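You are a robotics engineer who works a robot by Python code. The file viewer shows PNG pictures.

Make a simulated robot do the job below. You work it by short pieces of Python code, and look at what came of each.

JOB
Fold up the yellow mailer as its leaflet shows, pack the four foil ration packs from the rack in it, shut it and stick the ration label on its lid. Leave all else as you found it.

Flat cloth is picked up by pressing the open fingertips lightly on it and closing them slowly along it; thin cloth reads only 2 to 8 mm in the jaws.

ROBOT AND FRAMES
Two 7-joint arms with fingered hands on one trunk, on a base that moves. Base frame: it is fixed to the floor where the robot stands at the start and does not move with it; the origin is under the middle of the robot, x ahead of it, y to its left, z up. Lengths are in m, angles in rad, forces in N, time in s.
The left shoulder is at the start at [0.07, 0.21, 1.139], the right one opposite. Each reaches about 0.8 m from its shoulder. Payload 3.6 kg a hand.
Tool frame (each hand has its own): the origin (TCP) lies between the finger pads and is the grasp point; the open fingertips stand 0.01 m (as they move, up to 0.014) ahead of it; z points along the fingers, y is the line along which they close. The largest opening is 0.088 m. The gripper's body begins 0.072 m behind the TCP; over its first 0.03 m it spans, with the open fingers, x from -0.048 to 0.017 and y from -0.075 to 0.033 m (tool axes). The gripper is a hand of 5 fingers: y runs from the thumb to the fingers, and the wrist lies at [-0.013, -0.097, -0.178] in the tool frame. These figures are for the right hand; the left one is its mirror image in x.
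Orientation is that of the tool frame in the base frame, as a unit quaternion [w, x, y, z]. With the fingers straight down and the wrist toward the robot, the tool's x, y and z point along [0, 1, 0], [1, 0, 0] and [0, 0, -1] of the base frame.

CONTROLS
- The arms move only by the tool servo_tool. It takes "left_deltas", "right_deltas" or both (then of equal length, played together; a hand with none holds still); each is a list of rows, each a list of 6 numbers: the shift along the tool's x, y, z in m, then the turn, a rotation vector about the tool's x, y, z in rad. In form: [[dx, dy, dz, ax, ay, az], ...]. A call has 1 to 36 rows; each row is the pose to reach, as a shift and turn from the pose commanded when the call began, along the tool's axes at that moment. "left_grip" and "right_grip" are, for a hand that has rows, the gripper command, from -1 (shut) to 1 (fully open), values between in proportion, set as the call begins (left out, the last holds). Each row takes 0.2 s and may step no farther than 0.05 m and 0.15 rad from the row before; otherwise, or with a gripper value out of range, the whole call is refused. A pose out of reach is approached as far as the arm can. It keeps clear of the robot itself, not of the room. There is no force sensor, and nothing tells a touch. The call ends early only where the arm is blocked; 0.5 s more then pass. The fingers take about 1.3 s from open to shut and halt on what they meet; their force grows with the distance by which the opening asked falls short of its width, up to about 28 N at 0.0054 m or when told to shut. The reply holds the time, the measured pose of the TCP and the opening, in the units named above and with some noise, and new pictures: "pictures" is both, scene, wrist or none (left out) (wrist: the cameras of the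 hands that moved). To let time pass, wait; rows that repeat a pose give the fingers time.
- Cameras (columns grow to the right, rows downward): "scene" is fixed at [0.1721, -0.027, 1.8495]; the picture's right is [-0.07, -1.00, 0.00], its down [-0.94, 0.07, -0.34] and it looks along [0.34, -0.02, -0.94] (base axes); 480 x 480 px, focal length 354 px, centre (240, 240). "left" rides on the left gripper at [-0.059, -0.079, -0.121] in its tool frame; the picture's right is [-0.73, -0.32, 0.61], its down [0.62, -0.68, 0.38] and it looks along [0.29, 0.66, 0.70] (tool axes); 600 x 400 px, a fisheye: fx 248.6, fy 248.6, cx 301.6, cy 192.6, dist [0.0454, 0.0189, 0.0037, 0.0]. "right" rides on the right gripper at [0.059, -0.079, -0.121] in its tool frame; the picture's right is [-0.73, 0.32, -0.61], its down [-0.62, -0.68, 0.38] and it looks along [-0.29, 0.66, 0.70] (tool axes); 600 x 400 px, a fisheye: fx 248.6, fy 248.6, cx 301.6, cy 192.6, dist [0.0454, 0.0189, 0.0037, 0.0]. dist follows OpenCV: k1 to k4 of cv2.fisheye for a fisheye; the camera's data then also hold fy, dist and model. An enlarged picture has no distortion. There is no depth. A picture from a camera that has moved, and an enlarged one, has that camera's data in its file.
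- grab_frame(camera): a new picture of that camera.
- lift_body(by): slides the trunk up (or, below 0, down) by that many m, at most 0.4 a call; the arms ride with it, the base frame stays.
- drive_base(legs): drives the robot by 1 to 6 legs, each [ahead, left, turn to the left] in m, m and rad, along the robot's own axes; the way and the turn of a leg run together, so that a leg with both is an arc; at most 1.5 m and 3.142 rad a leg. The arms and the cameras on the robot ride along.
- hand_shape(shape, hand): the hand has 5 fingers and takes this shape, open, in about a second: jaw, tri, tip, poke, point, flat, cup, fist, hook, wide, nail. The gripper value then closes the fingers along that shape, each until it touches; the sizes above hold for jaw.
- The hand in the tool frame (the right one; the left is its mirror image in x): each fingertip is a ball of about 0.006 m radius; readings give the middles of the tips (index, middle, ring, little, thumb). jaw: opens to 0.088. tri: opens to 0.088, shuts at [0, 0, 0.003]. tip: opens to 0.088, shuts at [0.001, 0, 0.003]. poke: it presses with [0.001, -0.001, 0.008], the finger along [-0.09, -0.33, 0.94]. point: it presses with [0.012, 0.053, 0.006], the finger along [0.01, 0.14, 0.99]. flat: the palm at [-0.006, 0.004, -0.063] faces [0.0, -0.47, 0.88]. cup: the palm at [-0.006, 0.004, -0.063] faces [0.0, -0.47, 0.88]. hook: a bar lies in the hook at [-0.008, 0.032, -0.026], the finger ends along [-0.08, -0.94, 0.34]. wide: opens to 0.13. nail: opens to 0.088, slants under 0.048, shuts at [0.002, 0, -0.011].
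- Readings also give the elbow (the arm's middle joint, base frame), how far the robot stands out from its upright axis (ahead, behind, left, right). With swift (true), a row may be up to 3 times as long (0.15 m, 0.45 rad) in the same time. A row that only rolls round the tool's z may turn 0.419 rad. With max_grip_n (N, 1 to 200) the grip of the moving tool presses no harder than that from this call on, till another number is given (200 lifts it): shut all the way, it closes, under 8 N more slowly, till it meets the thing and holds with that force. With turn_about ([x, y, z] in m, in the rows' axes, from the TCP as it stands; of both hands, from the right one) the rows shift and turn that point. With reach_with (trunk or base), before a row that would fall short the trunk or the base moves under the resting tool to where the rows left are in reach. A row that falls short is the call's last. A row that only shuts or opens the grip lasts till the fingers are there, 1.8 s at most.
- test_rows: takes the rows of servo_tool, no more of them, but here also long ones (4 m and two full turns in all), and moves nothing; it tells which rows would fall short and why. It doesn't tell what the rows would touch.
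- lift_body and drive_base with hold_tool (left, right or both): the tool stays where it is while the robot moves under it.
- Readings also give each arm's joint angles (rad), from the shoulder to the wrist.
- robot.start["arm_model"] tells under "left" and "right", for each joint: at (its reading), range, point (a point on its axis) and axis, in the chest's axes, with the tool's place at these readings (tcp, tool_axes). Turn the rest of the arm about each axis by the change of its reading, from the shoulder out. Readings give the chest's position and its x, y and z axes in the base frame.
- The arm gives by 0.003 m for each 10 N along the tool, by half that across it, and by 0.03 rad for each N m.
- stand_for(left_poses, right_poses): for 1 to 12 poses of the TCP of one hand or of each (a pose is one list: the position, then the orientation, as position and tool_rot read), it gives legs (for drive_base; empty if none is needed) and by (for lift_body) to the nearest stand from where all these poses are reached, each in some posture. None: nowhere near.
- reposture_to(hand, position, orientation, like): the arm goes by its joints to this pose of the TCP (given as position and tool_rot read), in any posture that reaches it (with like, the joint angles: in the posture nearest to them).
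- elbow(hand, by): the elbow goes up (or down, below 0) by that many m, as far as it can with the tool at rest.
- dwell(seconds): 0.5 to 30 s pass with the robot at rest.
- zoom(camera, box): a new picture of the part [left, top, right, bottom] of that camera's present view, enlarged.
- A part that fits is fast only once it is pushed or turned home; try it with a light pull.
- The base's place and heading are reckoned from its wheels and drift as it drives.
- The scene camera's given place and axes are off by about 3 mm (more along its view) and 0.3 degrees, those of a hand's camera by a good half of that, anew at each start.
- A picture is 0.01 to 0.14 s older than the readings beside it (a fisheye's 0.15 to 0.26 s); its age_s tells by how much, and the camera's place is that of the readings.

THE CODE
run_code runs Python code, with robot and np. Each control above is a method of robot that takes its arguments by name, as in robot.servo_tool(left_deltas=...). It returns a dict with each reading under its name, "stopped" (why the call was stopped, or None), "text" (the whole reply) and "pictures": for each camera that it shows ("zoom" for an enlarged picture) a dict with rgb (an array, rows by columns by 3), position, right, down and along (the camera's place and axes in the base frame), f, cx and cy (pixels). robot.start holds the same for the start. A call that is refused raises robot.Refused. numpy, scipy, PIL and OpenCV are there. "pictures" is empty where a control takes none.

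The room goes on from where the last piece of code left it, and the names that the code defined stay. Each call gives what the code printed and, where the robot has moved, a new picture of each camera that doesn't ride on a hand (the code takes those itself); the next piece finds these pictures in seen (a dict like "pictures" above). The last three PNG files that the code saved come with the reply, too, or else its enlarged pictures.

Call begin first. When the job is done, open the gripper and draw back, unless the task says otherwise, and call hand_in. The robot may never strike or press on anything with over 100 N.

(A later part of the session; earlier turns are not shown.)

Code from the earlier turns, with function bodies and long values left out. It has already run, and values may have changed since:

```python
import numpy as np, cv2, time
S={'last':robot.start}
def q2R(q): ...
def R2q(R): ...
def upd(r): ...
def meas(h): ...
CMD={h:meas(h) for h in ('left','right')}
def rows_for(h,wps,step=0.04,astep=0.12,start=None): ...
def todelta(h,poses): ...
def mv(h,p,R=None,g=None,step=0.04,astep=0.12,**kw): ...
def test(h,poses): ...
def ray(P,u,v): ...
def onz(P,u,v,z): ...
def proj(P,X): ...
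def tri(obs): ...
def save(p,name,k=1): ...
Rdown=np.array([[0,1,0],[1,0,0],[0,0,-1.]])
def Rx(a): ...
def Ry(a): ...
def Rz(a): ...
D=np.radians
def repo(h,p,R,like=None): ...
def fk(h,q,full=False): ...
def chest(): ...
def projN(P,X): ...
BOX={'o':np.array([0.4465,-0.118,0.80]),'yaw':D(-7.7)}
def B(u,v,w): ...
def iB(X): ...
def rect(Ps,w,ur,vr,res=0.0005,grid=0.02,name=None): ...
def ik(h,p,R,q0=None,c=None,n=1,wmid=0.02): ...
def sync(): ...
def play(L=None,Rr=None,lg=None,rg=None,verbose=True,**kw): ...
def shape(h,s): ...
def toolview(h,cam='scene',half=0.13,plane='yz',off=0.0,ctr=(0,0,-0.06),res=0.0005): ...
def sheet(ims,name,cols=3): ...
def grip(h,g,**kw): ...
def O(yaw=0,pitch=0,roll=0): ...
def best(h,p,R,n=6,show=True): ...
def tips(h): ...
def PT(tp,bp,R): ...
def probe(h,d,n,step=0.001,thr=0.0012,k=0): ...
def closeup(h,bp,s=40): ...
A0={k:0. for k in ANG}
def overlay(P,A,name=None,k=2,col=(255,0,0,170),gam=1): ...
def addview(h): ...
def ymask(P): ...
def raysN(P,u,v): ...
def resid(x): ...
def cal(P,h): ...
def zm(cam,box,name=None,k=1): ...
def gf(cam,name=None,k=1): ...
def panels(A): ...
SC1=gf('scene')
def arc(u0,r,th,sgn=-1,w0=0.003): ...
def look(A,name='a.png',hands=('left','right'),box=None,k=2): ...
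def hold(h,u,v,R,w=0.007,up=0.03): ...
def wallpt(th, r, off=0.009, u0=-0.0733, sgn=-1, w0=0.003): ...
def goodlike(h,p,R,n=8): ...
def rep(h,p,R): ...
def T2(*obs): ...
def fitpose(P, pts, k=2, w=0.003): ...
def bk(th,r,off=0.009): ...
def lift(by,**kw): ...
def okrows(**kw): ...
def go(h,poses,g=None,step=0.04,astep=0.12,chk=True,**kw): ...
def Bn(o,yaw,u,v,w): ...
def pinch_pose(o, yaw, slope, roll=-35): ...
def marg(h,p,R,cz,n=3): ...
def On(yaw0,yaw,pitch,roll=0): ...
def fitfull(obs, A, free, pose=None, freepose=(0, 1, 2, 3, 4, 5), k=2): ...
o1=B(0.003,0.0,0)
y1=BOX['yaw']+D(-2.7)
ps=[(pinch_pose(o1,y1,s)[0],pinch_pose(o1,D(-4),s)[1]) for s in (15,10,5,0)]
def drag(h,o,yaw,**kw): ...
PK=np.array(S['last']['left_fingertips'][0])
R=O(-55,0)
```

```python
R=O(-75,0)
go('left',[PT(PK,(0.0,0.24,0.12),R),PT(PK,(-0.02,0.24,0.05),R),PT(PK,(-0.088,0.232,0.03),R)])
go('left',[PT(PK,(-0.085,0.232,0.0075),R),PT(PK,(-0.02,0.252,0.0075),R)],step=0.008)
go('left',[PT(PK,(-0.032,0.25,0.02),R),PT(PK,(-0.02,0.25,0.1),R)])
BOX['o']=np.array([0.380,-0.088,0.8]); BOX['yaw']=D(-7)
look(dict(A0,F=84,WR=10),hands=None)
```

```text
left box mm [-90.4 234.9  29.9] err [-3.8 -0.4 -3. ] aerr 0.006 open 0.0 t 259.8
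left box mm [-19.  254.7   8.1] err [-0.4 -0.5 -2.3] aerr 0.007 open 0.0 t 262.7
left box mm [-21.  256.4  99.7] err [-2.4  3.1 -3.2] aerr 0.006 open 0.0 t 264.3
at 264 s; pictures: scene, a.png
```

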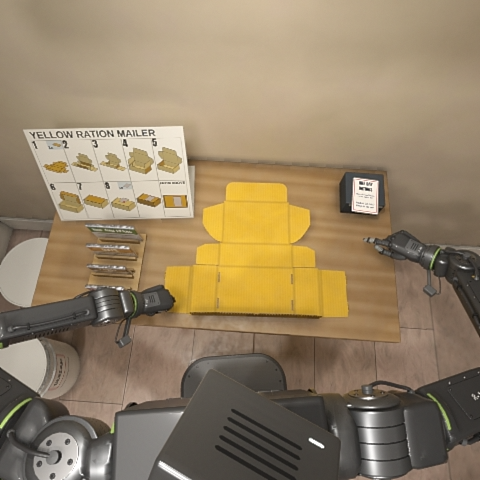

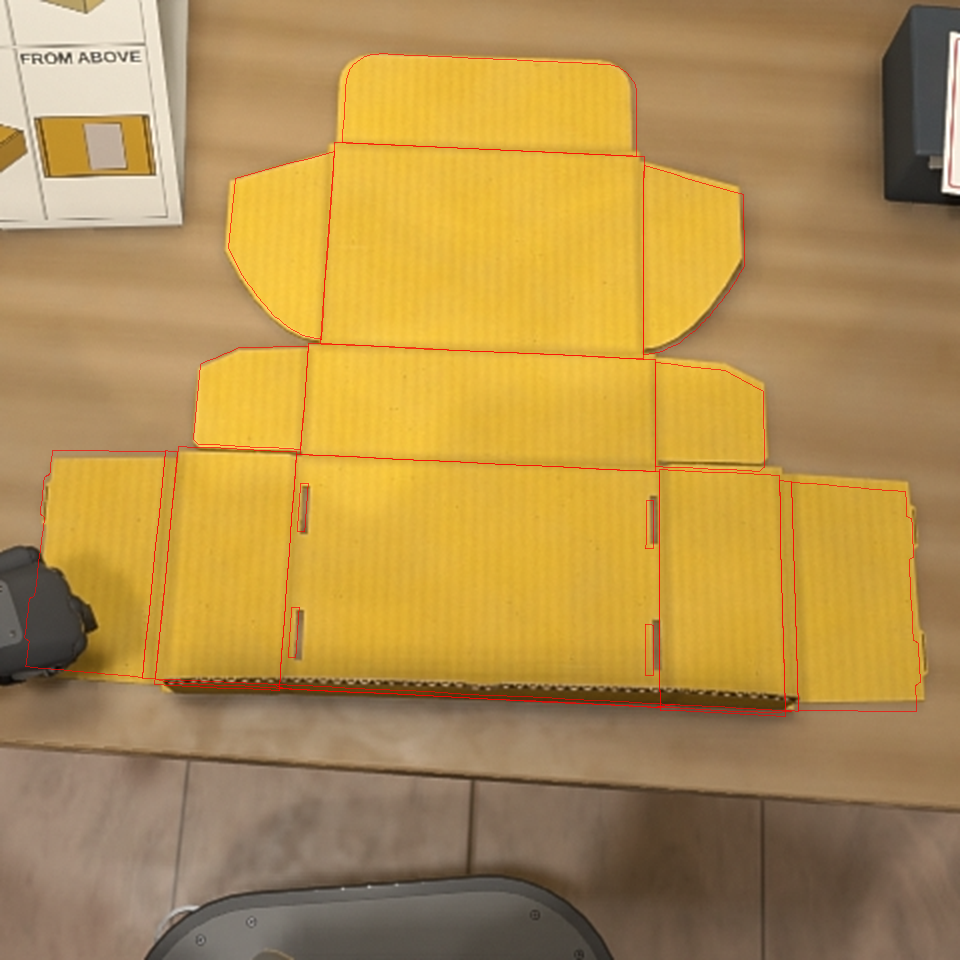

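```python
def setpose(p):
    BOX['o']=B(p[0],p[1],0); BOX['yaw']+=p[5]; print('BOX',BOX['o'],np.degrees(BOX['yaw']))
Z=S['Z']
p,AA=fitfull([(Z,'IL',10,52,459),(Z,'IR',10,908,483),(Z,'IR',1,923,700),(Z,'SR',2,781,468),(Z,'Lid',2,332,143),(Z,'Lid',1,642,152),(Z,'WL',7,231,180),(Z,'BL',3,199,366),(Z,'BR',3,763,384)],dict(A0,F=85),[],freepose=(0,1,5)); setpose(p)
c=proj(SC1,B(-0.073,-0.1,0.05)); Z2=zm('scene',[c[0]-40,c[1]-40,c[0]+40,c[1]+40])
sheet([overlay(Z2,dict(A0,F=85),k=1.6),overlay(gf('right'),dict(A0,F=85),k=1.6)],'a.png',2)
```

```text
pose [ 1.3 -2.6  0. ] [0.  0.  1.1] {} res [1.8 0.5 0.6 0.  0.6 1.1 0.5 0.9 0.1]
BOX [ 0.381  -0.0908  0.8   ] -5.929248058670146
at 264 s; pictures: a.png
```

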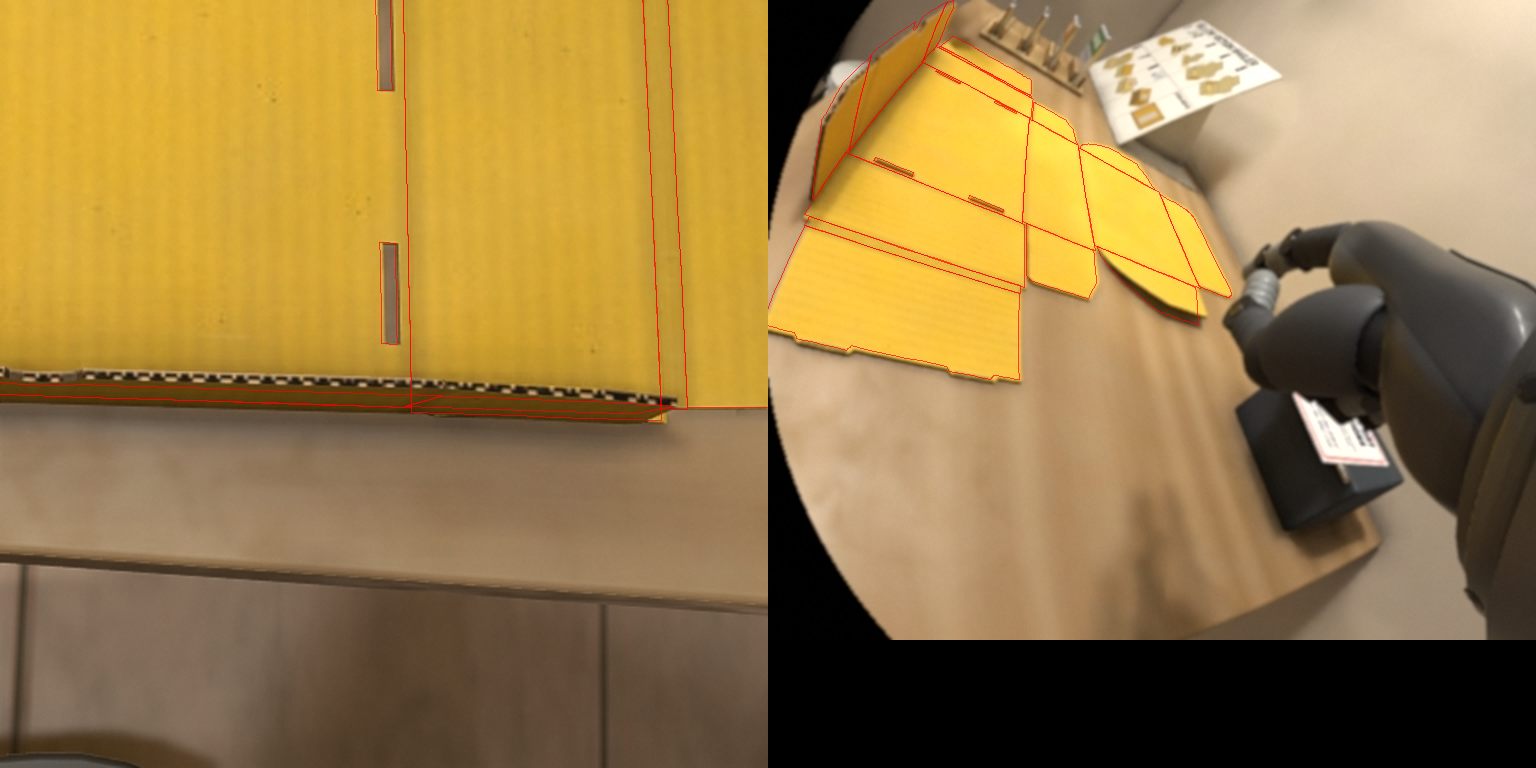

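```python
def vpose(phi,roll=-35,frac=1.0,v=0.02):
    h=np.array([0.0733,0,0.003]); pl=h+Ry(D(phi))@(np.array([-0.077,v,0.057])-h)
    return B(*pl),Rz(BOX['yaw'])@Ry(D(phi*frac))@Rdown@Rx(D(-3))@Ry(D(roll))
go('left',[PT(PK,(0.0,0.2,0.14),O(-70))])
shape('left','jaw')
go('left',[(B(-0.03,0.05,0.14),O(-50,-5,-15)),(vpose(0)[0]+[0,0,0.05],vpose(0)[1])],g=0.2)
for roll in (-35,):
  for fr in (1,0.8):
    print(roll,fr,okrows(left=rows_for('left',[vpose(f,roll,fr) for f in range(0,71,5)])))
shape('right','poke'); PKR=np.array(S['last']['right_fingertips'][0])
print(okrows(right=rows_for('right',[PT(PKR,(0.118,-0.06,0.12),O(75)),PT(PKR,(0.118,-0.06,0.005),O(75))])))
```

```text
left box mm [ -1.9 204.8 138. ] err [-3.   1.4 -4.9] aerr 0.005 open 0.0 t 265.4
left jaw [[-0.0049, 0.0478, 0.0028], [0.0094, 0.0469, 0.0043], [0.0223, 0.0416, 0.0019], [0.036, 0.0397, -0.0128], [-0.0001, -0.0464, 0.0023]] 0.0797 None
left box mm [-79.2  19.5 105.4] err [-2.2 -0.5 -1.6] aerr 0.007 open 0.0519 t 269.5
-35 1 True
-35 0.8 True
right poke [[0.0015, 0.0038, 0.004], [-0.0075, -0.0025, -0.0353], [-0.0212, -0.0055, -0.0409], [-0.0327, -0.0066, -0.047], [0.0108, 0.001, -0.0339]] 0.0 None
True
at 271 s; pictures: scene
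```

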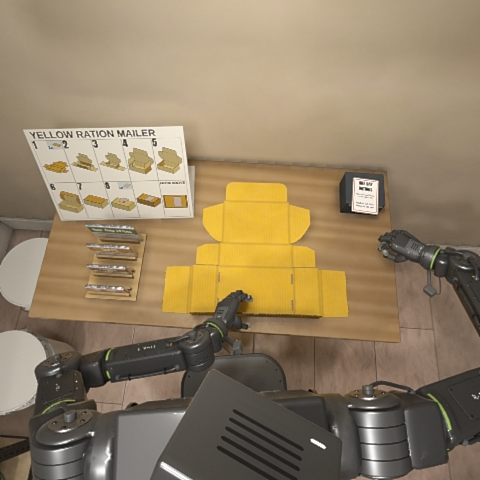

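```python
go('right',[PT(PKR,(0.12,-0.06,0.12),O(78)),PT(PKR,(0.12,-0.05,0.02),O(78))])
go('right',[PT(PKR,(0.12,-0.05,0.006),O(78))],step=0.005)
go('left',[vpose(0)],step=0.02); grip('left',-1)
go('left',[vpose(f) for f in range(5,56,5)])
robot.dwell(seconds=0.5)
zm('scene',[165,145,360,340],'a.png',2); gf('right','b.png',2)
```

```text
right box mm [119.5 -55.1  22. ] err [-1.2 -1.  -2. ] aerr 0.006 open 0.0 t 273.9
right box mm [121.4 -54.1  11.8] err [ 0.7 -0.   1.8] aerr 0.007 open 0.0 t 275.1
left box mm [-78.6  19.2  55.7] err [-1.6 -0.8 -1.3] aerr 0.005 open 0.0519 t 277.2
left box mm [-78.4  18.9  55.6] err [-1.4 -1.1 -1.4] aerr 0.005 open 0.0 t 280.0
left box mm [ 31.8  22.  158.3] err [0.5 2.  1.2] aerr 0.009 open 0.0 t 283.0
at 283 s; pictures: scene, a.png, b.png
```

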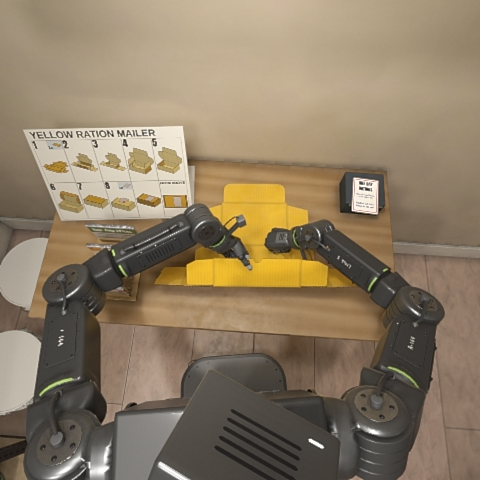

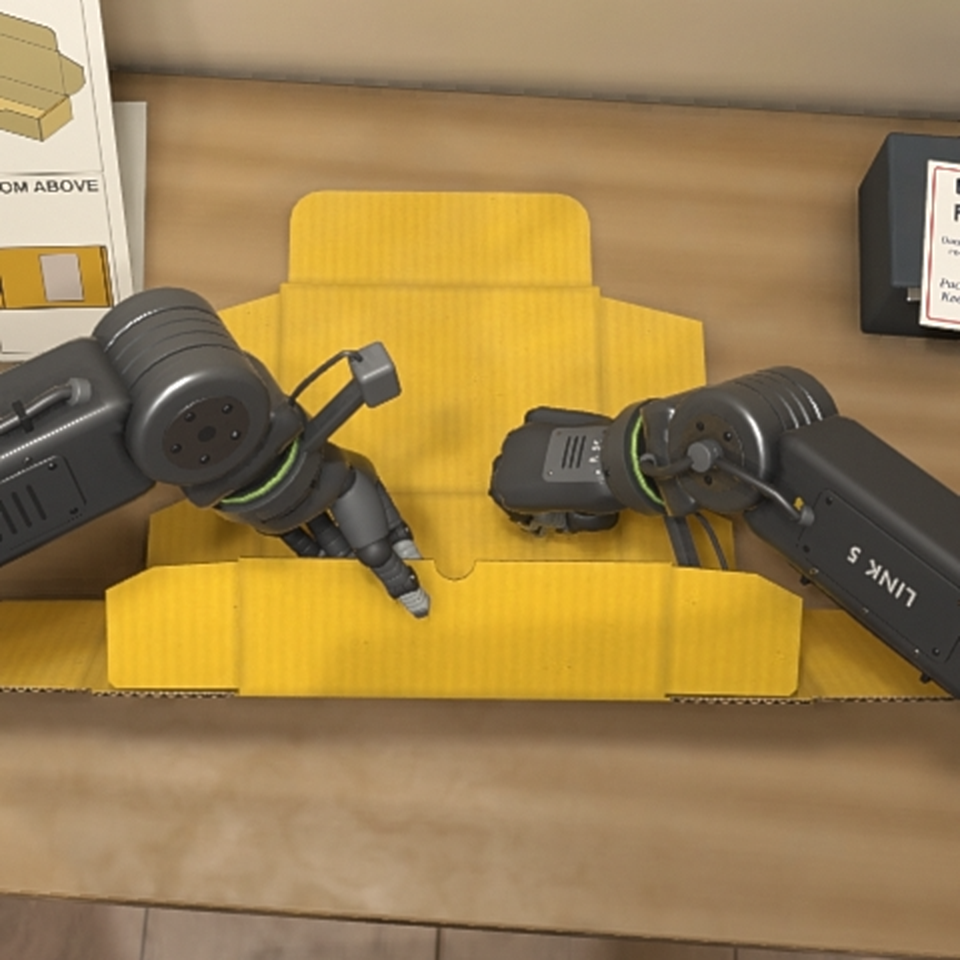

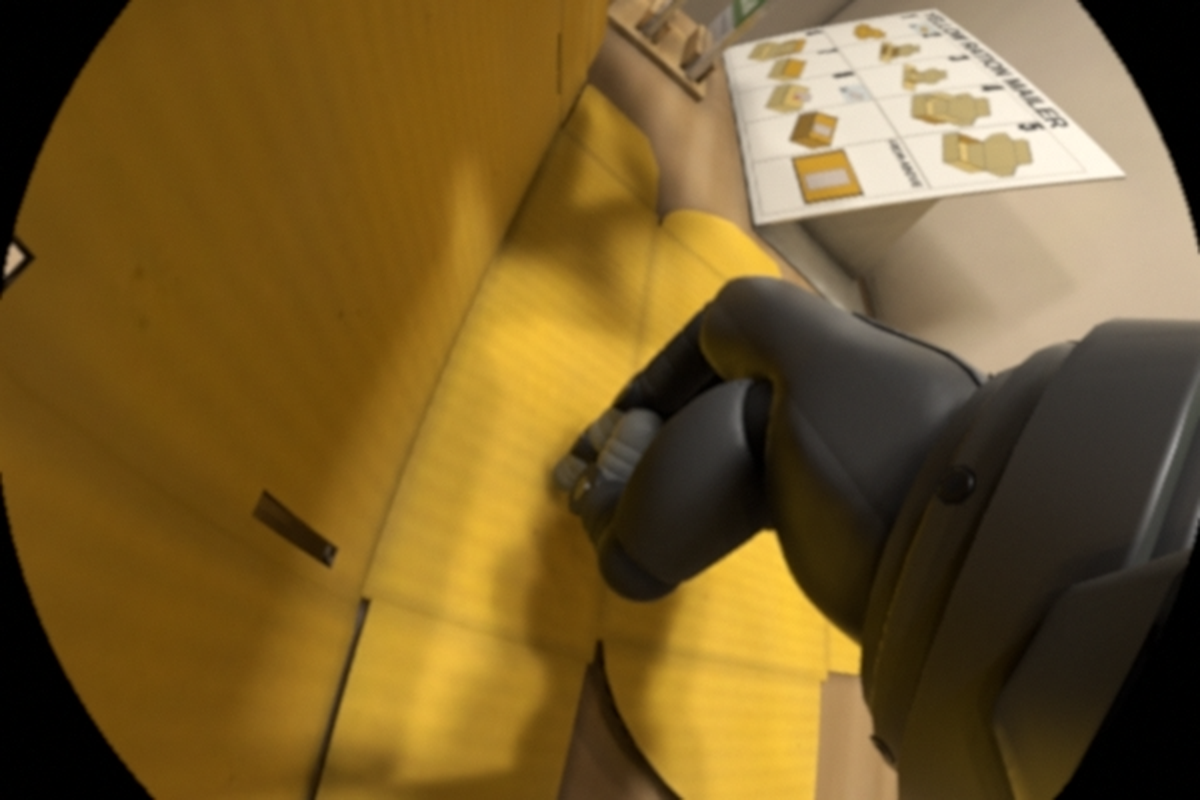

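```python
go('left',[vpose(59)]); robot.dwell(seconds=2)
go('left',[vpose(f) for f in range(55,24,-5)])
go('right',[PT(PKR,(0.115,-0.06,0.06),O(78)),PT(PKR,(0.11,-0.27,0.14),O(65))])
go('left',[vpose(f) for f in range(20,-1,-5)])
robot.dwell(seconds=0.5)
look(dict(A0,F=87,WR=10,Bk=25))
```

```text
left box mm [ 41.8  22.8 160.1] err [-0.4  2.8  0.5] aerr 0.008 open 0.0 t 284.3
left box mm [-40.5  20.3 115.7] err [-0.4  0.3  0.2] aerr 0.004 open 0.0 t 288.2
right box mm [ 108.6 -272.1  143.7] err [-1.2  2.  -0.3] aerr 0.002 open 0.0 t 290.4
left box mm [-76.5  19.9  55. ] err [ 0.5 -0.1 -2. ] aerr 0.006 open 0.0 t 292.0
at 293 s; pictures: scene, a.png, h.png
```

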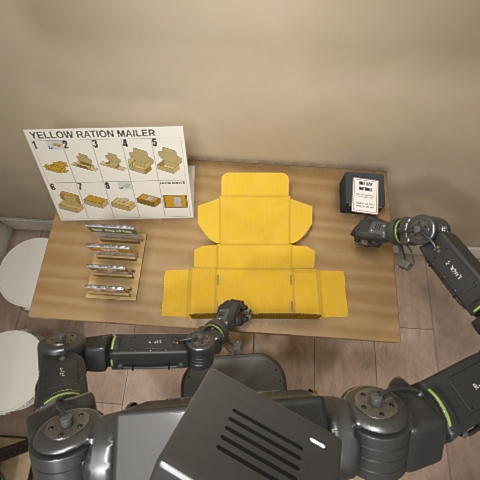

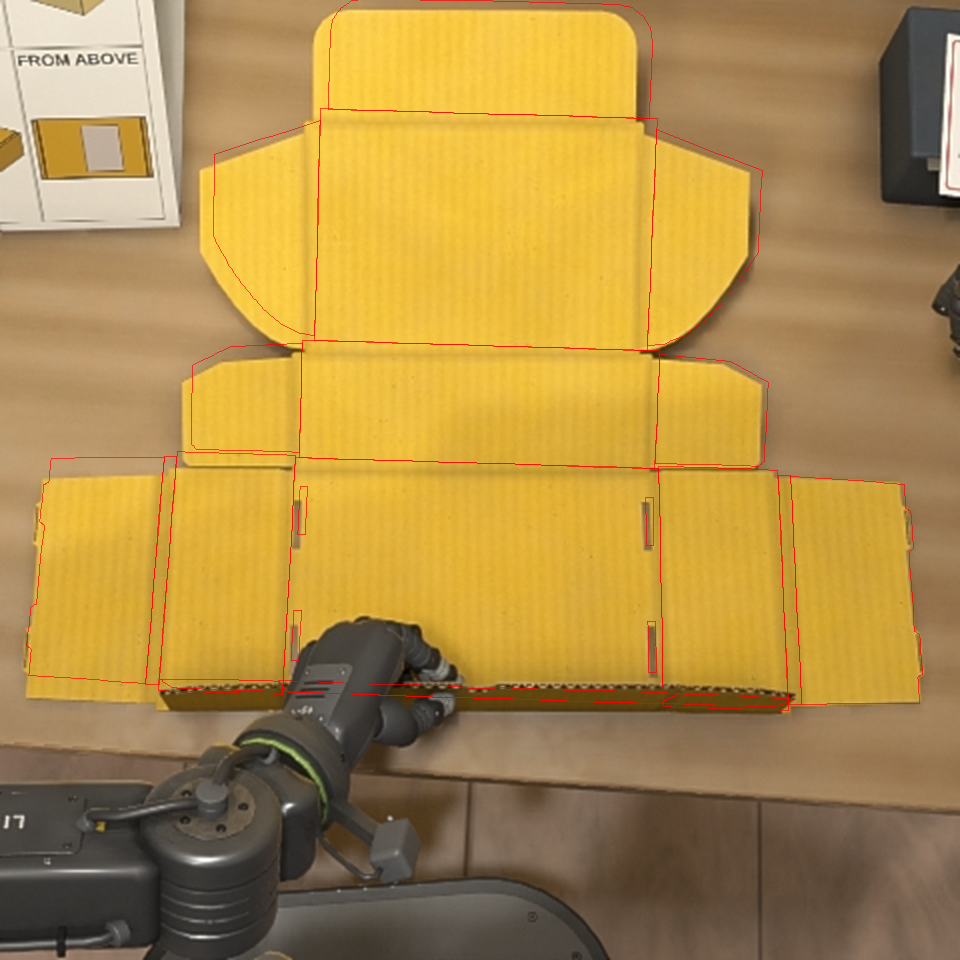

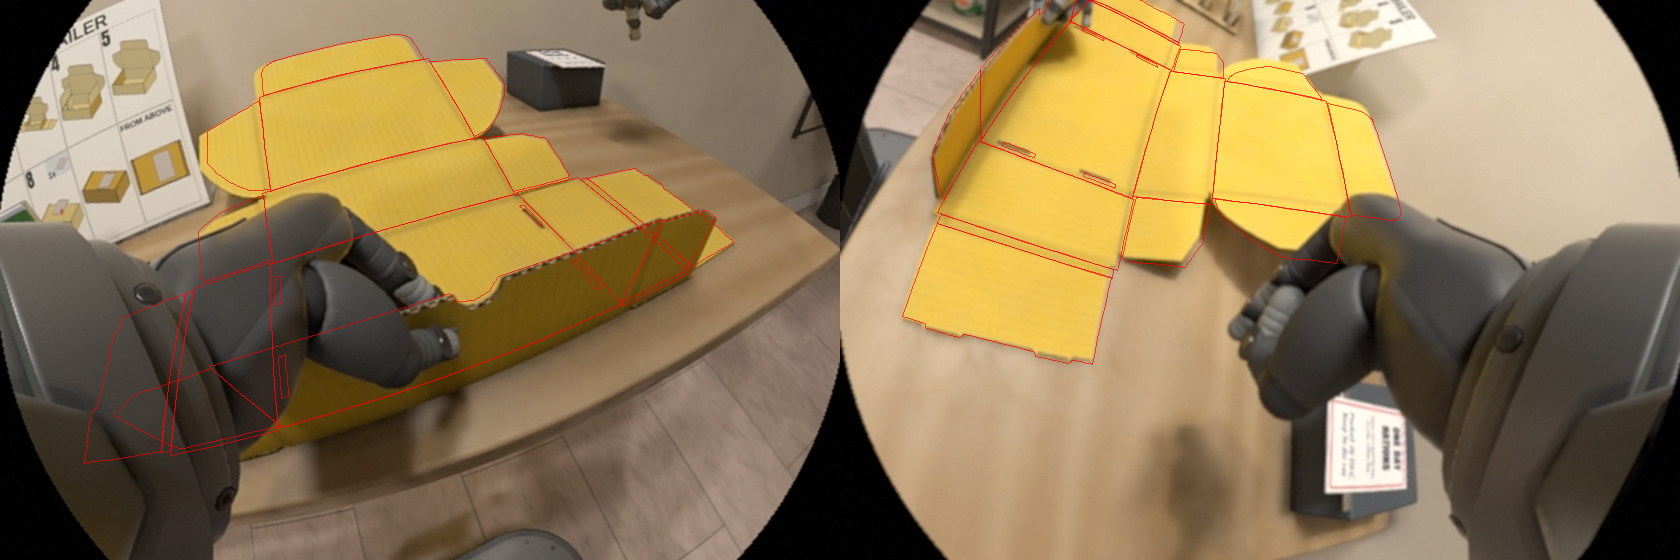

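```python
grip('left',0.1)
go('left',[(CMD['left'][0]+[0,0,0.065],CMD['left'][1])])
go('left',[(B(-0.03,0.04,0.15),O(-50,-5,-15)),(B(-0.002,0.035,0.13),O(-88))],g=1)
go('left',[(B(-0.002,0.035,0.06),O(-88))],step=0.02)
hold('left',-0.002,0.035,O(-88))
shape('right','point'); IX=np.array(S['last']['right_fingertips'][0])
look(dict(A0,F=87,WR=10,Bk=24))
```

```text
left box mm [-76.1  20.   55. ] err [ 0.9  0.  -2. ] aerr 0.004 open 0.0492 t 295.1
left box mm [-78.9  19.5 120.5] err [-1.9 -0.5 -1.5] aerr 0.002 open 0.049 t 296.2
left box mm [ -2.1  35.9 128.5] err [-0.1  0.9 -1.5] aerr 0.006 open 0.0832 t 299.5
left box mm [-0.5 35.9 59.7] err [ 1.5  0.9 -0.3] aerr 0.004 open 0.0832 t 300.9
left box mm [-3.1 35.5 10.6] err [-1.1  0.5  3.6] aerr 0.023 open 0.0821 t 302.7
right point [[0.0122, 0.0558, -0.0007], [-0.0073, -0.0071, -0.0436], [-0.0206, -0.0094, -0.0468], [-0.0318, -0.0089, -0.0503], [0.0168, 0.0282, -0.0235]] 0.0 None
at 304 s; pictures: scene, a.png, h.png
```

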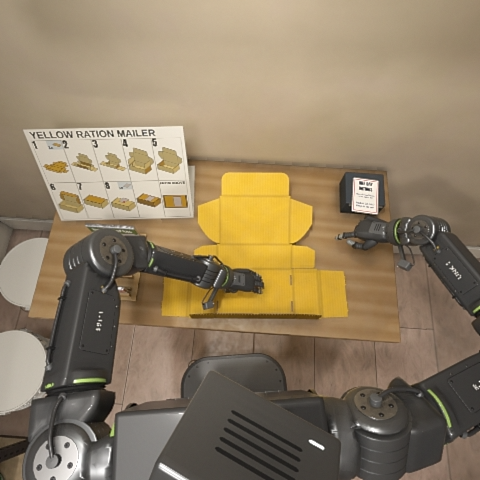

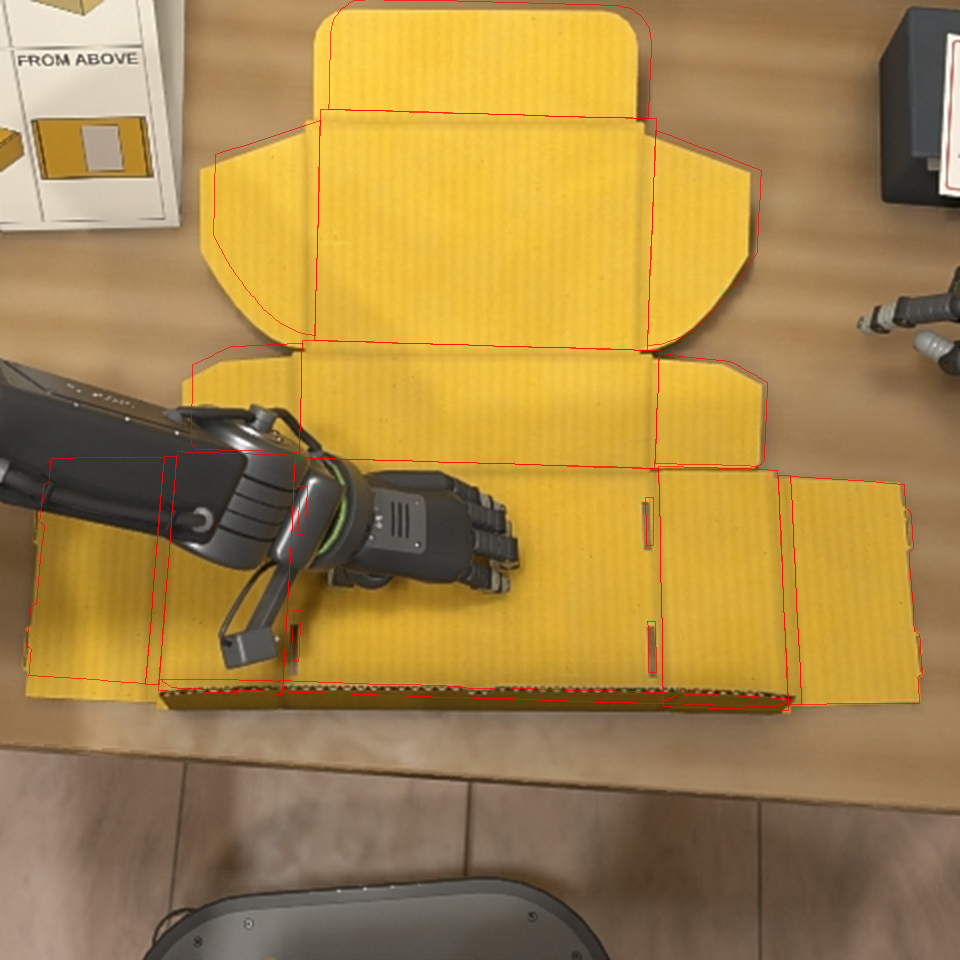

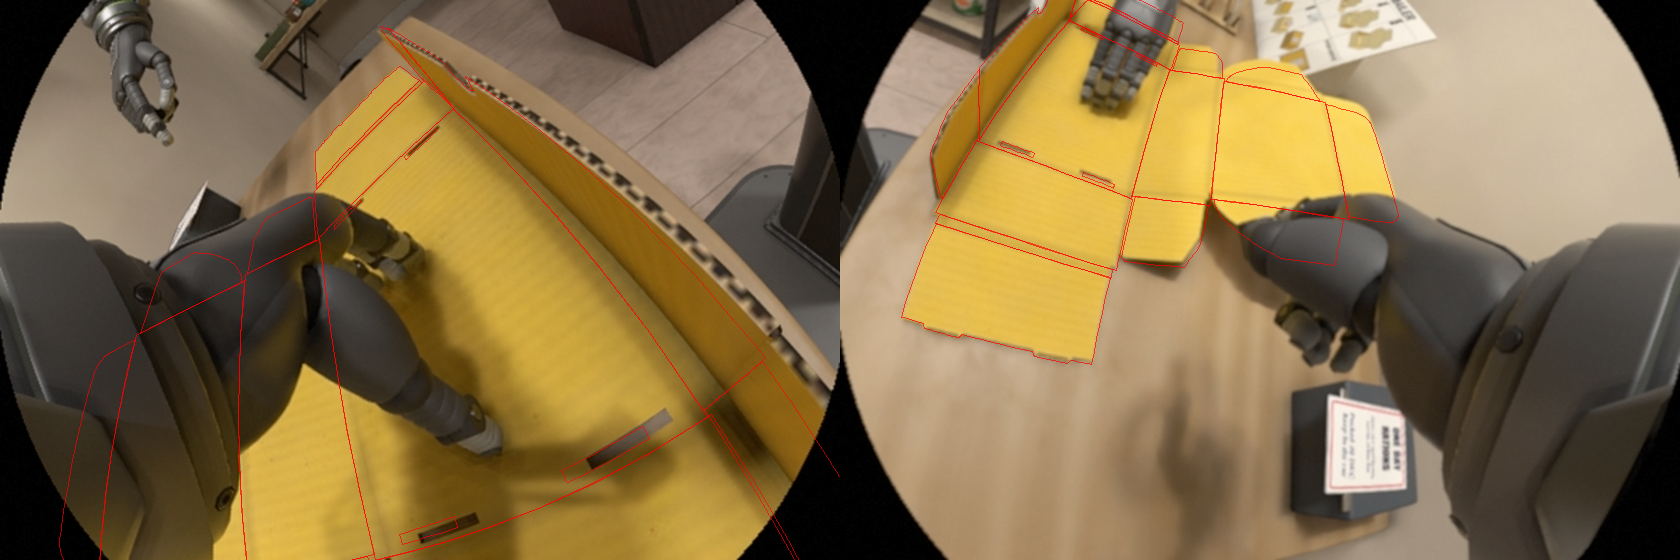

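```python
Z=S['Z']; PR=S['right']; PL=S['left']
p,A=fitfull([(Z,'IL',10,42,478),(Z,'IL',1,26,698),(Z,'IR',10,904,485),(Z,'IR',1,920,702),(Z,'SR',2,778,471),(Z,'Lid',2,305,122),(Z,'Lid',1,644,122),(Z,'WL',7,200,170),(Z,'BL',3,182,382),(Z,'BR',3,762,383),(Z,'FR',3,796,696),(Z,'FL',3,160,690)],dict(A0,F=87,WR=10,Bk=24),['F','Bk'],freepose=(0,1,5)); setpose(p)
lift(-0.1,hold_tool='both')
IX=np.array([0.012,0.054,0.0])
ps=[PT(IX,(0.17,-0.21,0.10),O(68,-30)),PT(IX,(0.178,-0.195,0.032),O(70,-38)),PT(IX,(0.205,-0.095,0.032),O(72,-38))]
arcps=[]
for th in range(28,89,6):
    u,w=bk(th,0.135); arcps.append(PT(IX,(u,-0.093,w),O(72+(th-28)*0.25,-38)))
print(okrows(right=rows_for('right',ps+arcps)))
```

```text
pose [-6.2  1.5  0. ] [0.  0.  1.5] {'F': 91.4, 'Bk': 26.4} res [1.  0.6 2.8 0.1 2.8 0.4 0.7 0.1 0.8 1.  0.8 0.7]
BOX [ 0.375  -0.0887  0.8   ] -4.438837315801794
[0.0005, -0.0015, 1.1844] None [array([-1.1,  0.9,  4. ]), array([-1.7,  4.1,  1.1])]
True
at 307 s; pictures: scene
```

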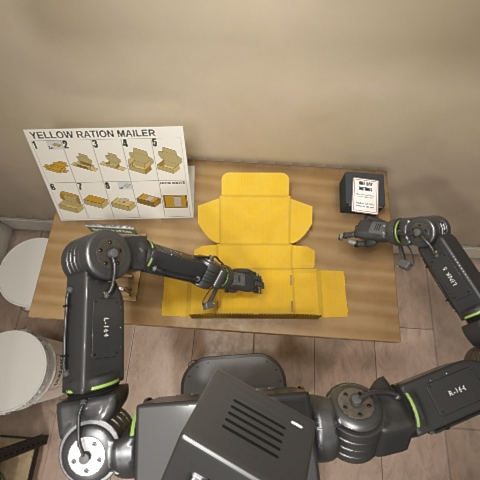

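```python
go('right',ps[:2]); go('right',ps[2:],step=0.015)
print(np.round(tips('right')*1000,1),S['last']['right_joint angles'])
go('right',arcps[:3]); robot.dwell(seconds=0.5)
look(dict(A0,F=90,WR=10,Bk=38))
```

```text
right box mm [ 173.9 -237.    -0.5] err [-0.8  2.1  0.7] aerr 0.005 open 0.0805 t 311.6
right box mm [ 202.2 -137.1   -0.3] err [-1.1  2.1  0.9] aerr 0.005 open 0.0805 t 314.4
[[ 204.   -94.1   31.3]
 [ 198.7 -172.    34.4]
 [ 210.9 -180.9   34.5]
 [ 218.9 -185.4   38.9]
 [ 190.7 -125.5   32.3]] [0.695, 0.717, -0.909, 0.852, -0.592, 1.101, 1.257]
right box mm [ 180.  -134.5   48.7] err [-3.1  2.7 -0.9] aerr 0.007 open 0.0805 t 316.3
at 320 s; pictures: scene, a.png, h.png
```

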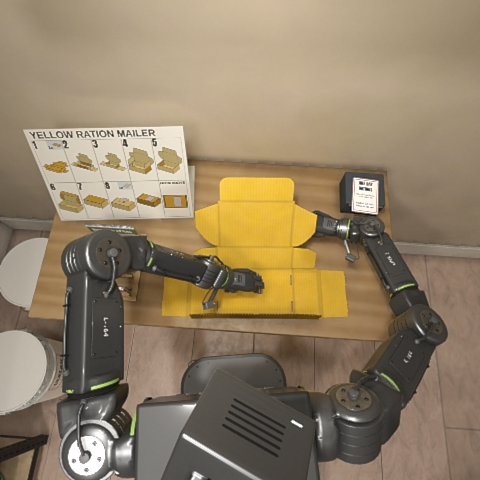

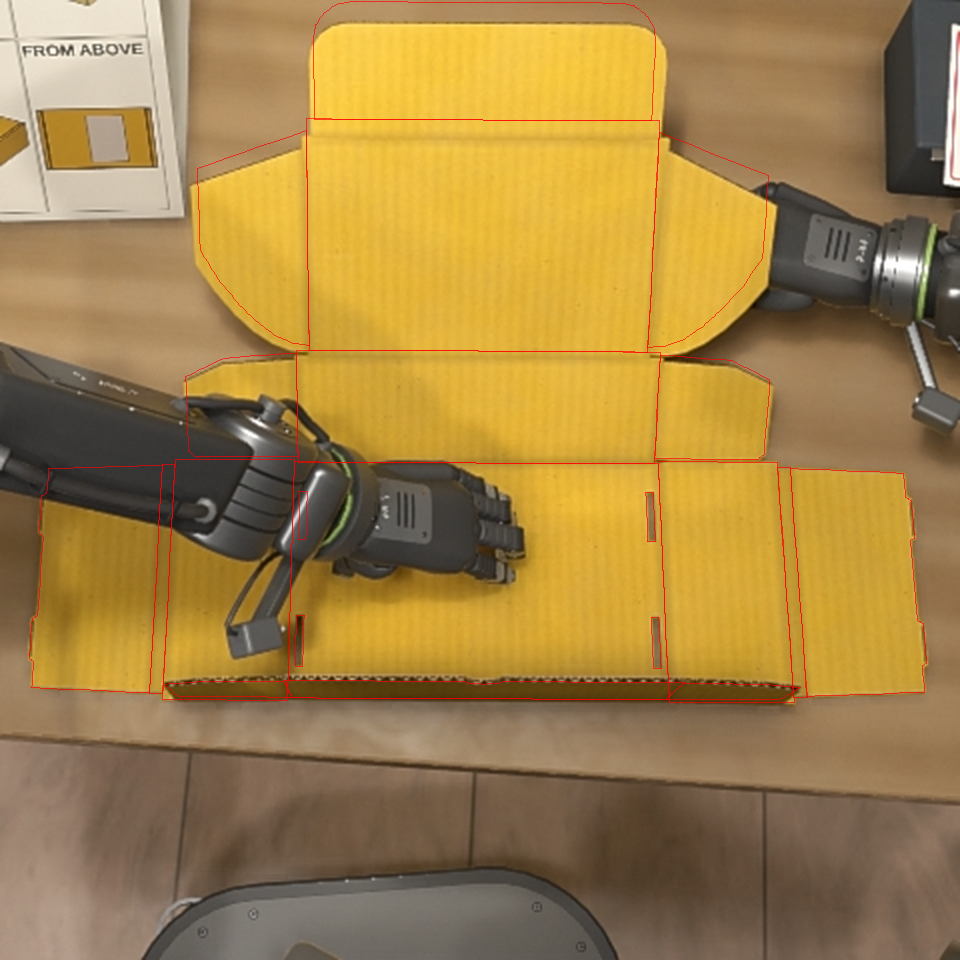

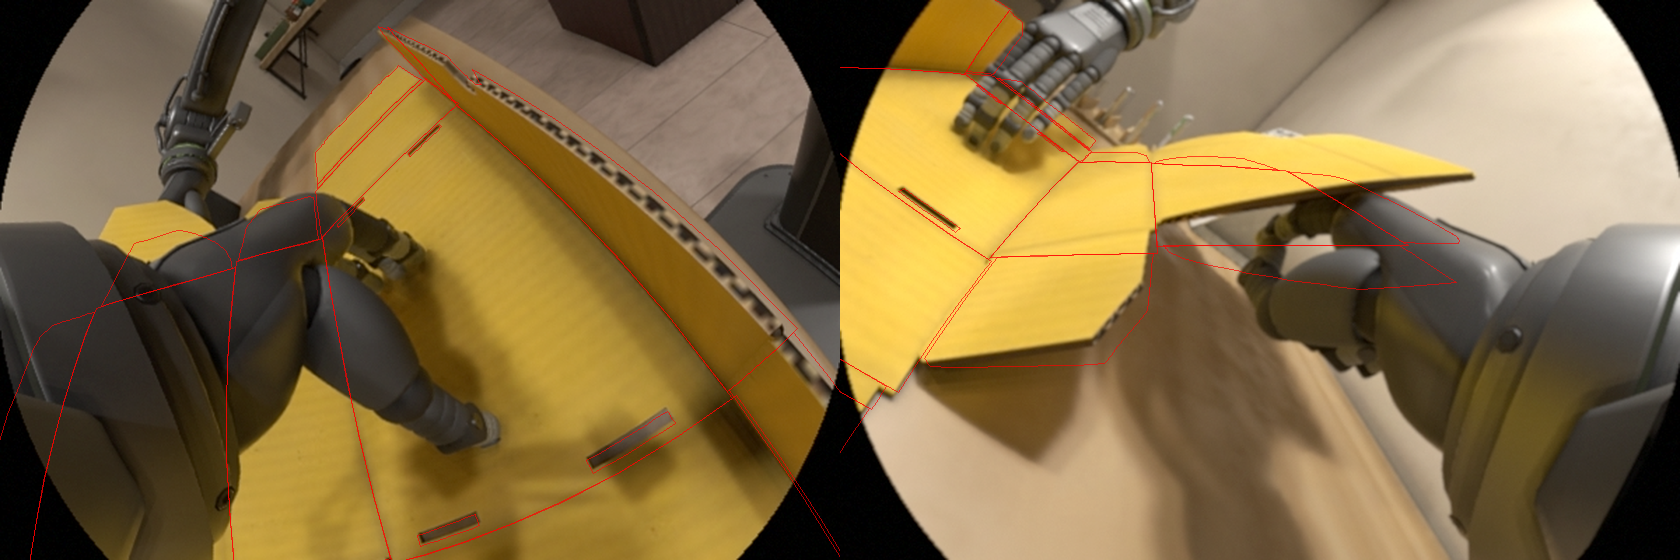

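```python
go('right',arcps[3:10]); robot.dwell(seconds=1)
look(dict(A0,F=91,WR=15,Bk=84,Lid=5),'b.png')
ps=[]
for th in (74,66,58,50,44):
    u,w=bk(th,0.135); ps.append(PT(IX,(u,-0.093,w),O(80,-38)))
go('right',ps); robot.dwell(seconds=1)
look(dict(A0,F=91,WR=15,Bk=50,Lid=0),hands=None)
```

```text
right box mm [ 107.7 -133.2  101.4] err [-2.   3.2 -0.8] aerr 0.008 open 0.0806 t 324.1
right box mm [ 178.9 -134.4   55.7] err [-2.2  2.6 -1.4] aerr 0.007 open 0.0003 t 331.4
at 334 s; pictures: scene, b.png, h.png, a.png
```

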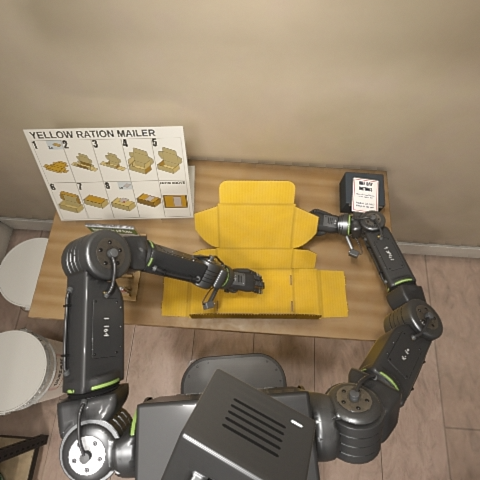

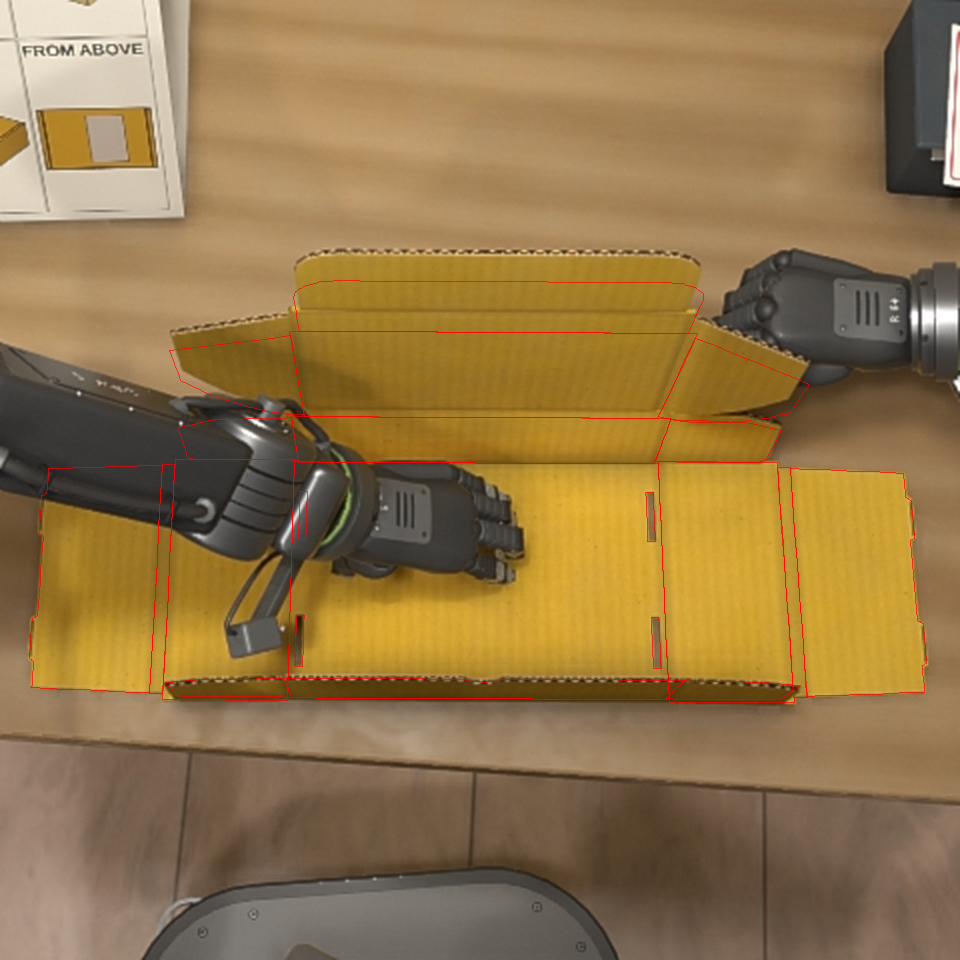

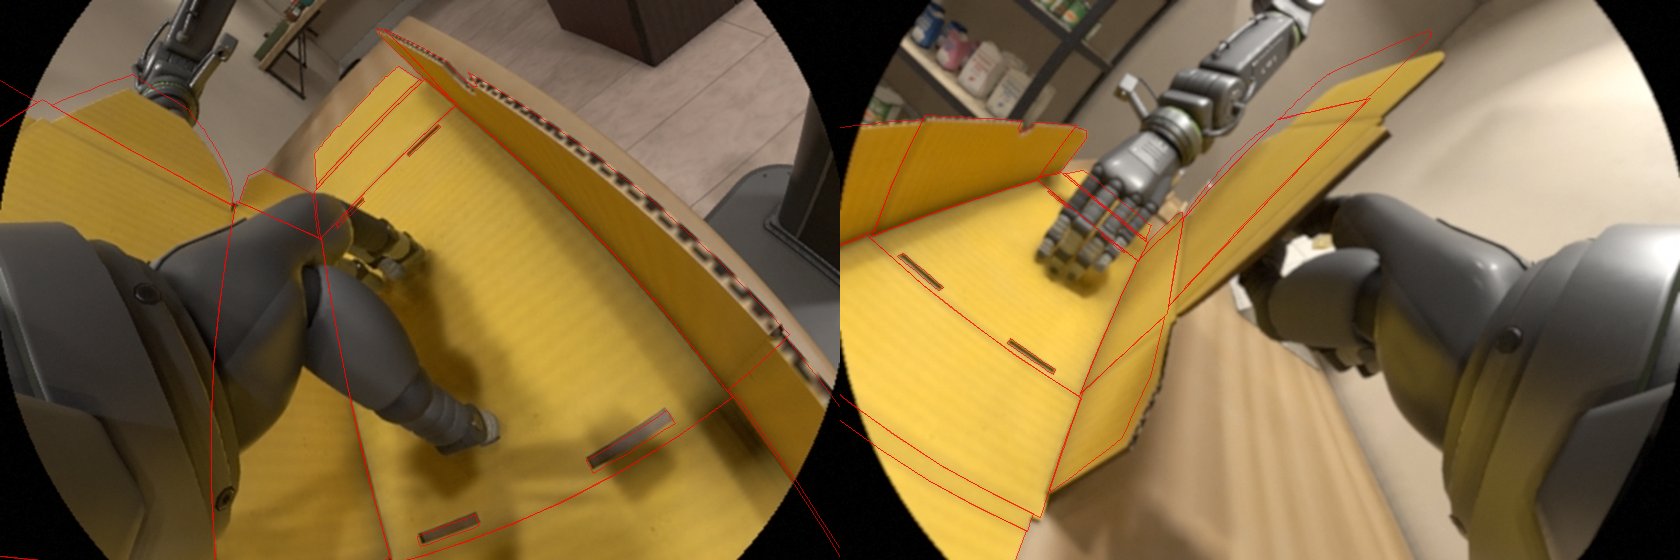

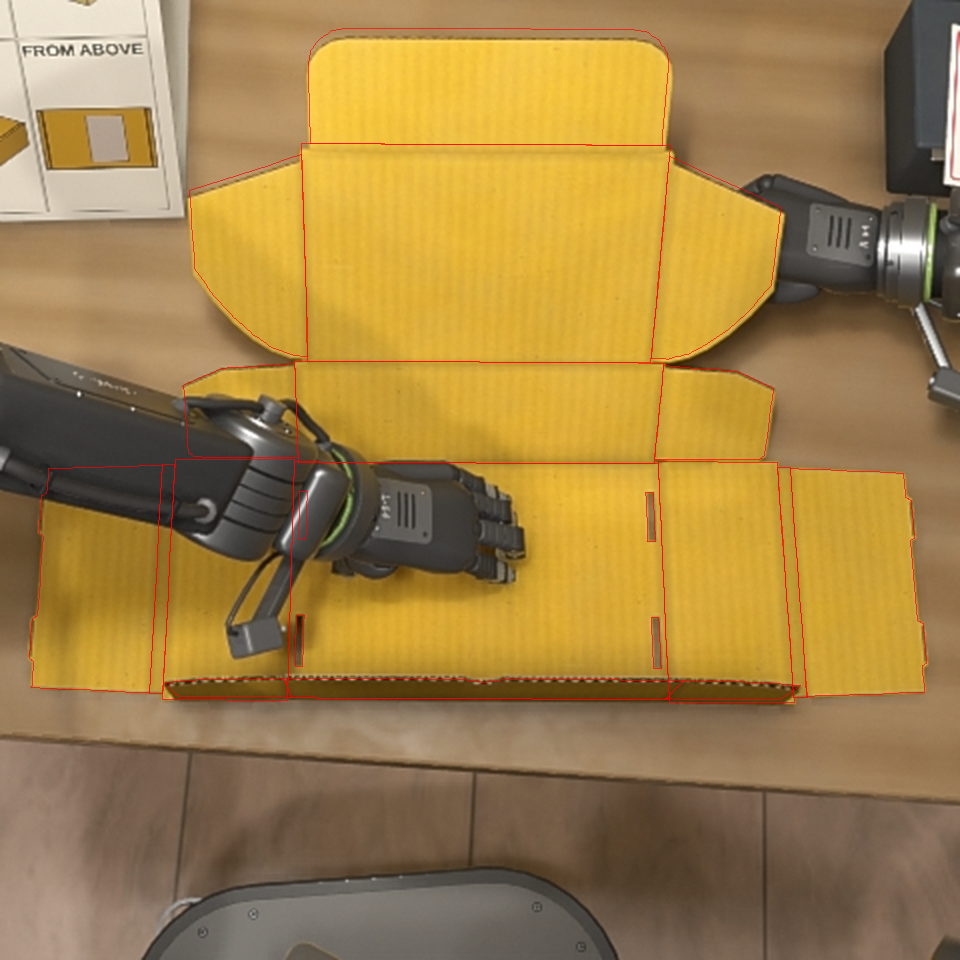

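```python
go('left',[(B(0.0,0.035,0.05),O(-88)),(B(0.0,0.225,0.06),O(-80)),(B(0.005,0.238,0.04),O(-30))])
hold('left',0.005,0.238,O(-30),w=0.0065); print(np.round(tips('left')*1000,1))
def bkpose(th,r=0.135):
    u,w=bk(th,r); pit=np.interp(th,[80,115],[-38,-12]); yaw=np.interp(th,[50,85],[80,88])
    return PT(IX,(u,-0.088,w),O(yaw,pit))
ps=[bkpose(th) for th in range(52,125,6)]
print(okrows(right=rows_for('right',ps)))
go('right',ps[:10]); robot.dwell(seconds=0.5)
look(dict(A0,F=91,WR=15,Bk=106,Lid=0))
```

```text
NOT RUN: ['left hand would fall short: row 15 (row 15: joint 6, 7 at its end (1 is at the shoulder); short by 0.0 m and 0.052 rad; another posture of the arm reaches the last pose; with reach_with the robot looks for a place from which the rows are in reach)']
Traceback (most recent call last):
  File "code57", line 2, in <module>
    go('left',[(B(0.0,0.035,0.05),O(-88)),(B(0.0,0.225,0.06),O(-80)),(B(0.005,0.238,0.04),O(-30))])
    ~~^^^^^^^^^^^^^^^^^^^^^^^^^^^^^^^^^^^^^^^^^^^^^^^^^^^^^^^^^^^^^^^^^^^^^^^^^^^^^^^^^^^^^^^^^^^^^
  File "code38", line 17, in go
    if chk and not okrows(**{h:rows}): raise RuntimeError('unreachable')
                                       ^^^^^^^^^^^^^^^^^^^^^^^^^^^^^^^^^
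RuntimeError: unreachable
at 336 s; pictures: scene
```

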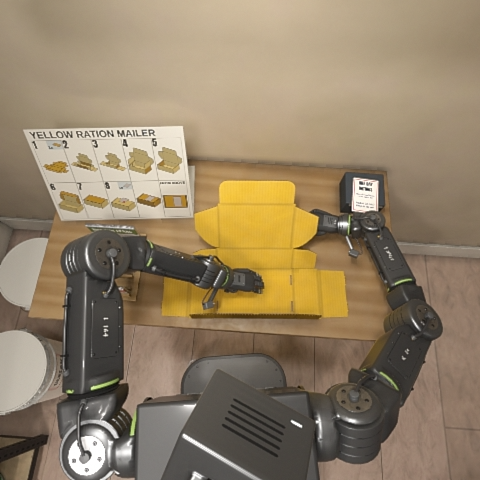

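```python
print(S['last']['left_joint angles'],S['last']['left_elbow'])
best('left',B(0.005,0.238,0.01),O(-30)); best('left',B(0.005,0.238,0.01),O(-45)); best('left',B(0.0,0.035,0.05),O(-88))
for y in (-40,-50):
    print(y,okrows(left=rows_for('left',[(B(0.0,0.035,0.05),O(-88)),(B(0.0,0.225,0.06),O(-80)),(B(0.005,0.238,0.04),O(y)),(B(0.005,0.238,0.005),O(y))])))
```

```text
[1.765, 0.096, -2.496, 1.803, 0.923, 0.024, 0.63] [0.3781, 0.2216, 1.2178]
[(0.31, [0.74, 1.06, -1.36, 2.21, 0.5, -0.87, 0.75], [0.19, 0.46, 1.06]), (0.21, [0.84, 1.07, -1.48, 2.21, -2.65, 0.85, -2.33], [0.2, 0.47, 1.07]), (0.21, [0.84, 1.07, -1.48, 2.21, -2.65, 0.85, -2.33], [0.2, 0.47, 1.07]), (0.02, [-0.1, 0.38, -0.22, 2.21, -2.65, 1.35, 2.98], [0.07, 0.32, 0.89])]
[(0.37, [0.83, 1.08, -1.42, 2.14, 0.78, -0.71, 0.36], [0.2, 0.47, 1.07]), (0.37, [1.12, 1.08, -1.76, 2.14, -2.42, 0.62, -2.62], [0.22, 0.47, 1.1]), (0.37, [1.12, 1.08, -1.76, 2.14, -2.42, 0.62, -2.62], [0.22, 0.47, 1.1]), (0.05, [0.06, 0.7, -0.43, 2.14, -2.35, 1.17, 2.95], [0.11, 0.4, 0.94])]
[(0.14, [1.01, 0.47, -1.43, 1.89, -1.92, 0.98, 2.86], [0.31, 0.32, 1.03]), (0.07, [1.9, 0.09, -2.49, 1.89, 0.31, 0.02, 1.36], [0.37, 0.22, 1.26]), (0.06, [1.91, 0.08, -2.5, 1.89, -2.26, -0.03, -2.35], [0.37, 0.22, 1.26])]
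-40 True
-50 True
at 339 s; pictures: scene
```

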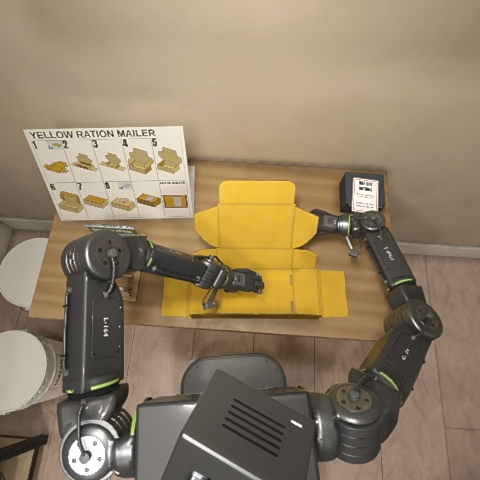

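```python
go('left',[(B(0.0,0.035,0.05),O(-88))])
def elbow(h,by):
    r=upd(robot.elbow(hand=h,by=by)); print(h,r[h+'_joint angles'],r[h+'_elbow'],r['stopped']); return r
elbow('left',-0.12)
go('left',[(B(0.0,0.225,0.06),O(-80)),(B(0.008,0.234,0.04),O(-35))])
hold('left',0.008,0.234,O(-35),w=0.0065); print(np.round(tips('left')*1000,1),S['last']['left_joint angles'])
def bkpose(th,r=0.135):
    u,w=bk(th,r); pit=np.interp(th,[80,115],[-38,-12]); yaw=np.interp(th,[50,85],[80,88])
    return PT(IX,(u,-0.088,w),O(yaw,pit))
ps=[bkpose(th) for th in range(52,125,6)]
print(okrows(right=rows_for('right',ps)))
go('right',ps[:10]); robot.dwell(seconds=0.5)
look(dict(A0,F=91,WR=15,Bk=106,Lid=0))
```

```text
left box mm [-0.3 35.4 50.1] err [-0.3  0.4  0.1] aerr 0.006 open 0.0861 t 342.3
left [1.895, 0.103, -2.489, 1.911, 0.967, 0.005, 0.681] [0.3662, 0.2242, 1.2571] None
left box mm [  7.1 233.8  38.6] err [-0.9 -0.2 -1.4] aerr 0.009 open 0.0861 t 346.4
left box mm [  6.9 233.1  10.2] err [-1.1 -0.9  3.7] aerr 0.024 open 0.0869 t 348.3
[[ 44.3 201.3   9.6]
 [ 51.6 211.9   8.3]
 [ 62.4 223.6  11.2]
 [ 67.  236.2  27.3]
 [-34.8 262.1   8.4]] [1.175, 1.061, -1.859, 2.192, 0.447, -0.691, 0.927]
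True
right box mm [  55.1 -137.   115.6] err [ 0.2  2.6 -2.4] aerr 0.004 open 0.0808 t 351.0
at 351 s; pictures: scene, a.png, h.png
```

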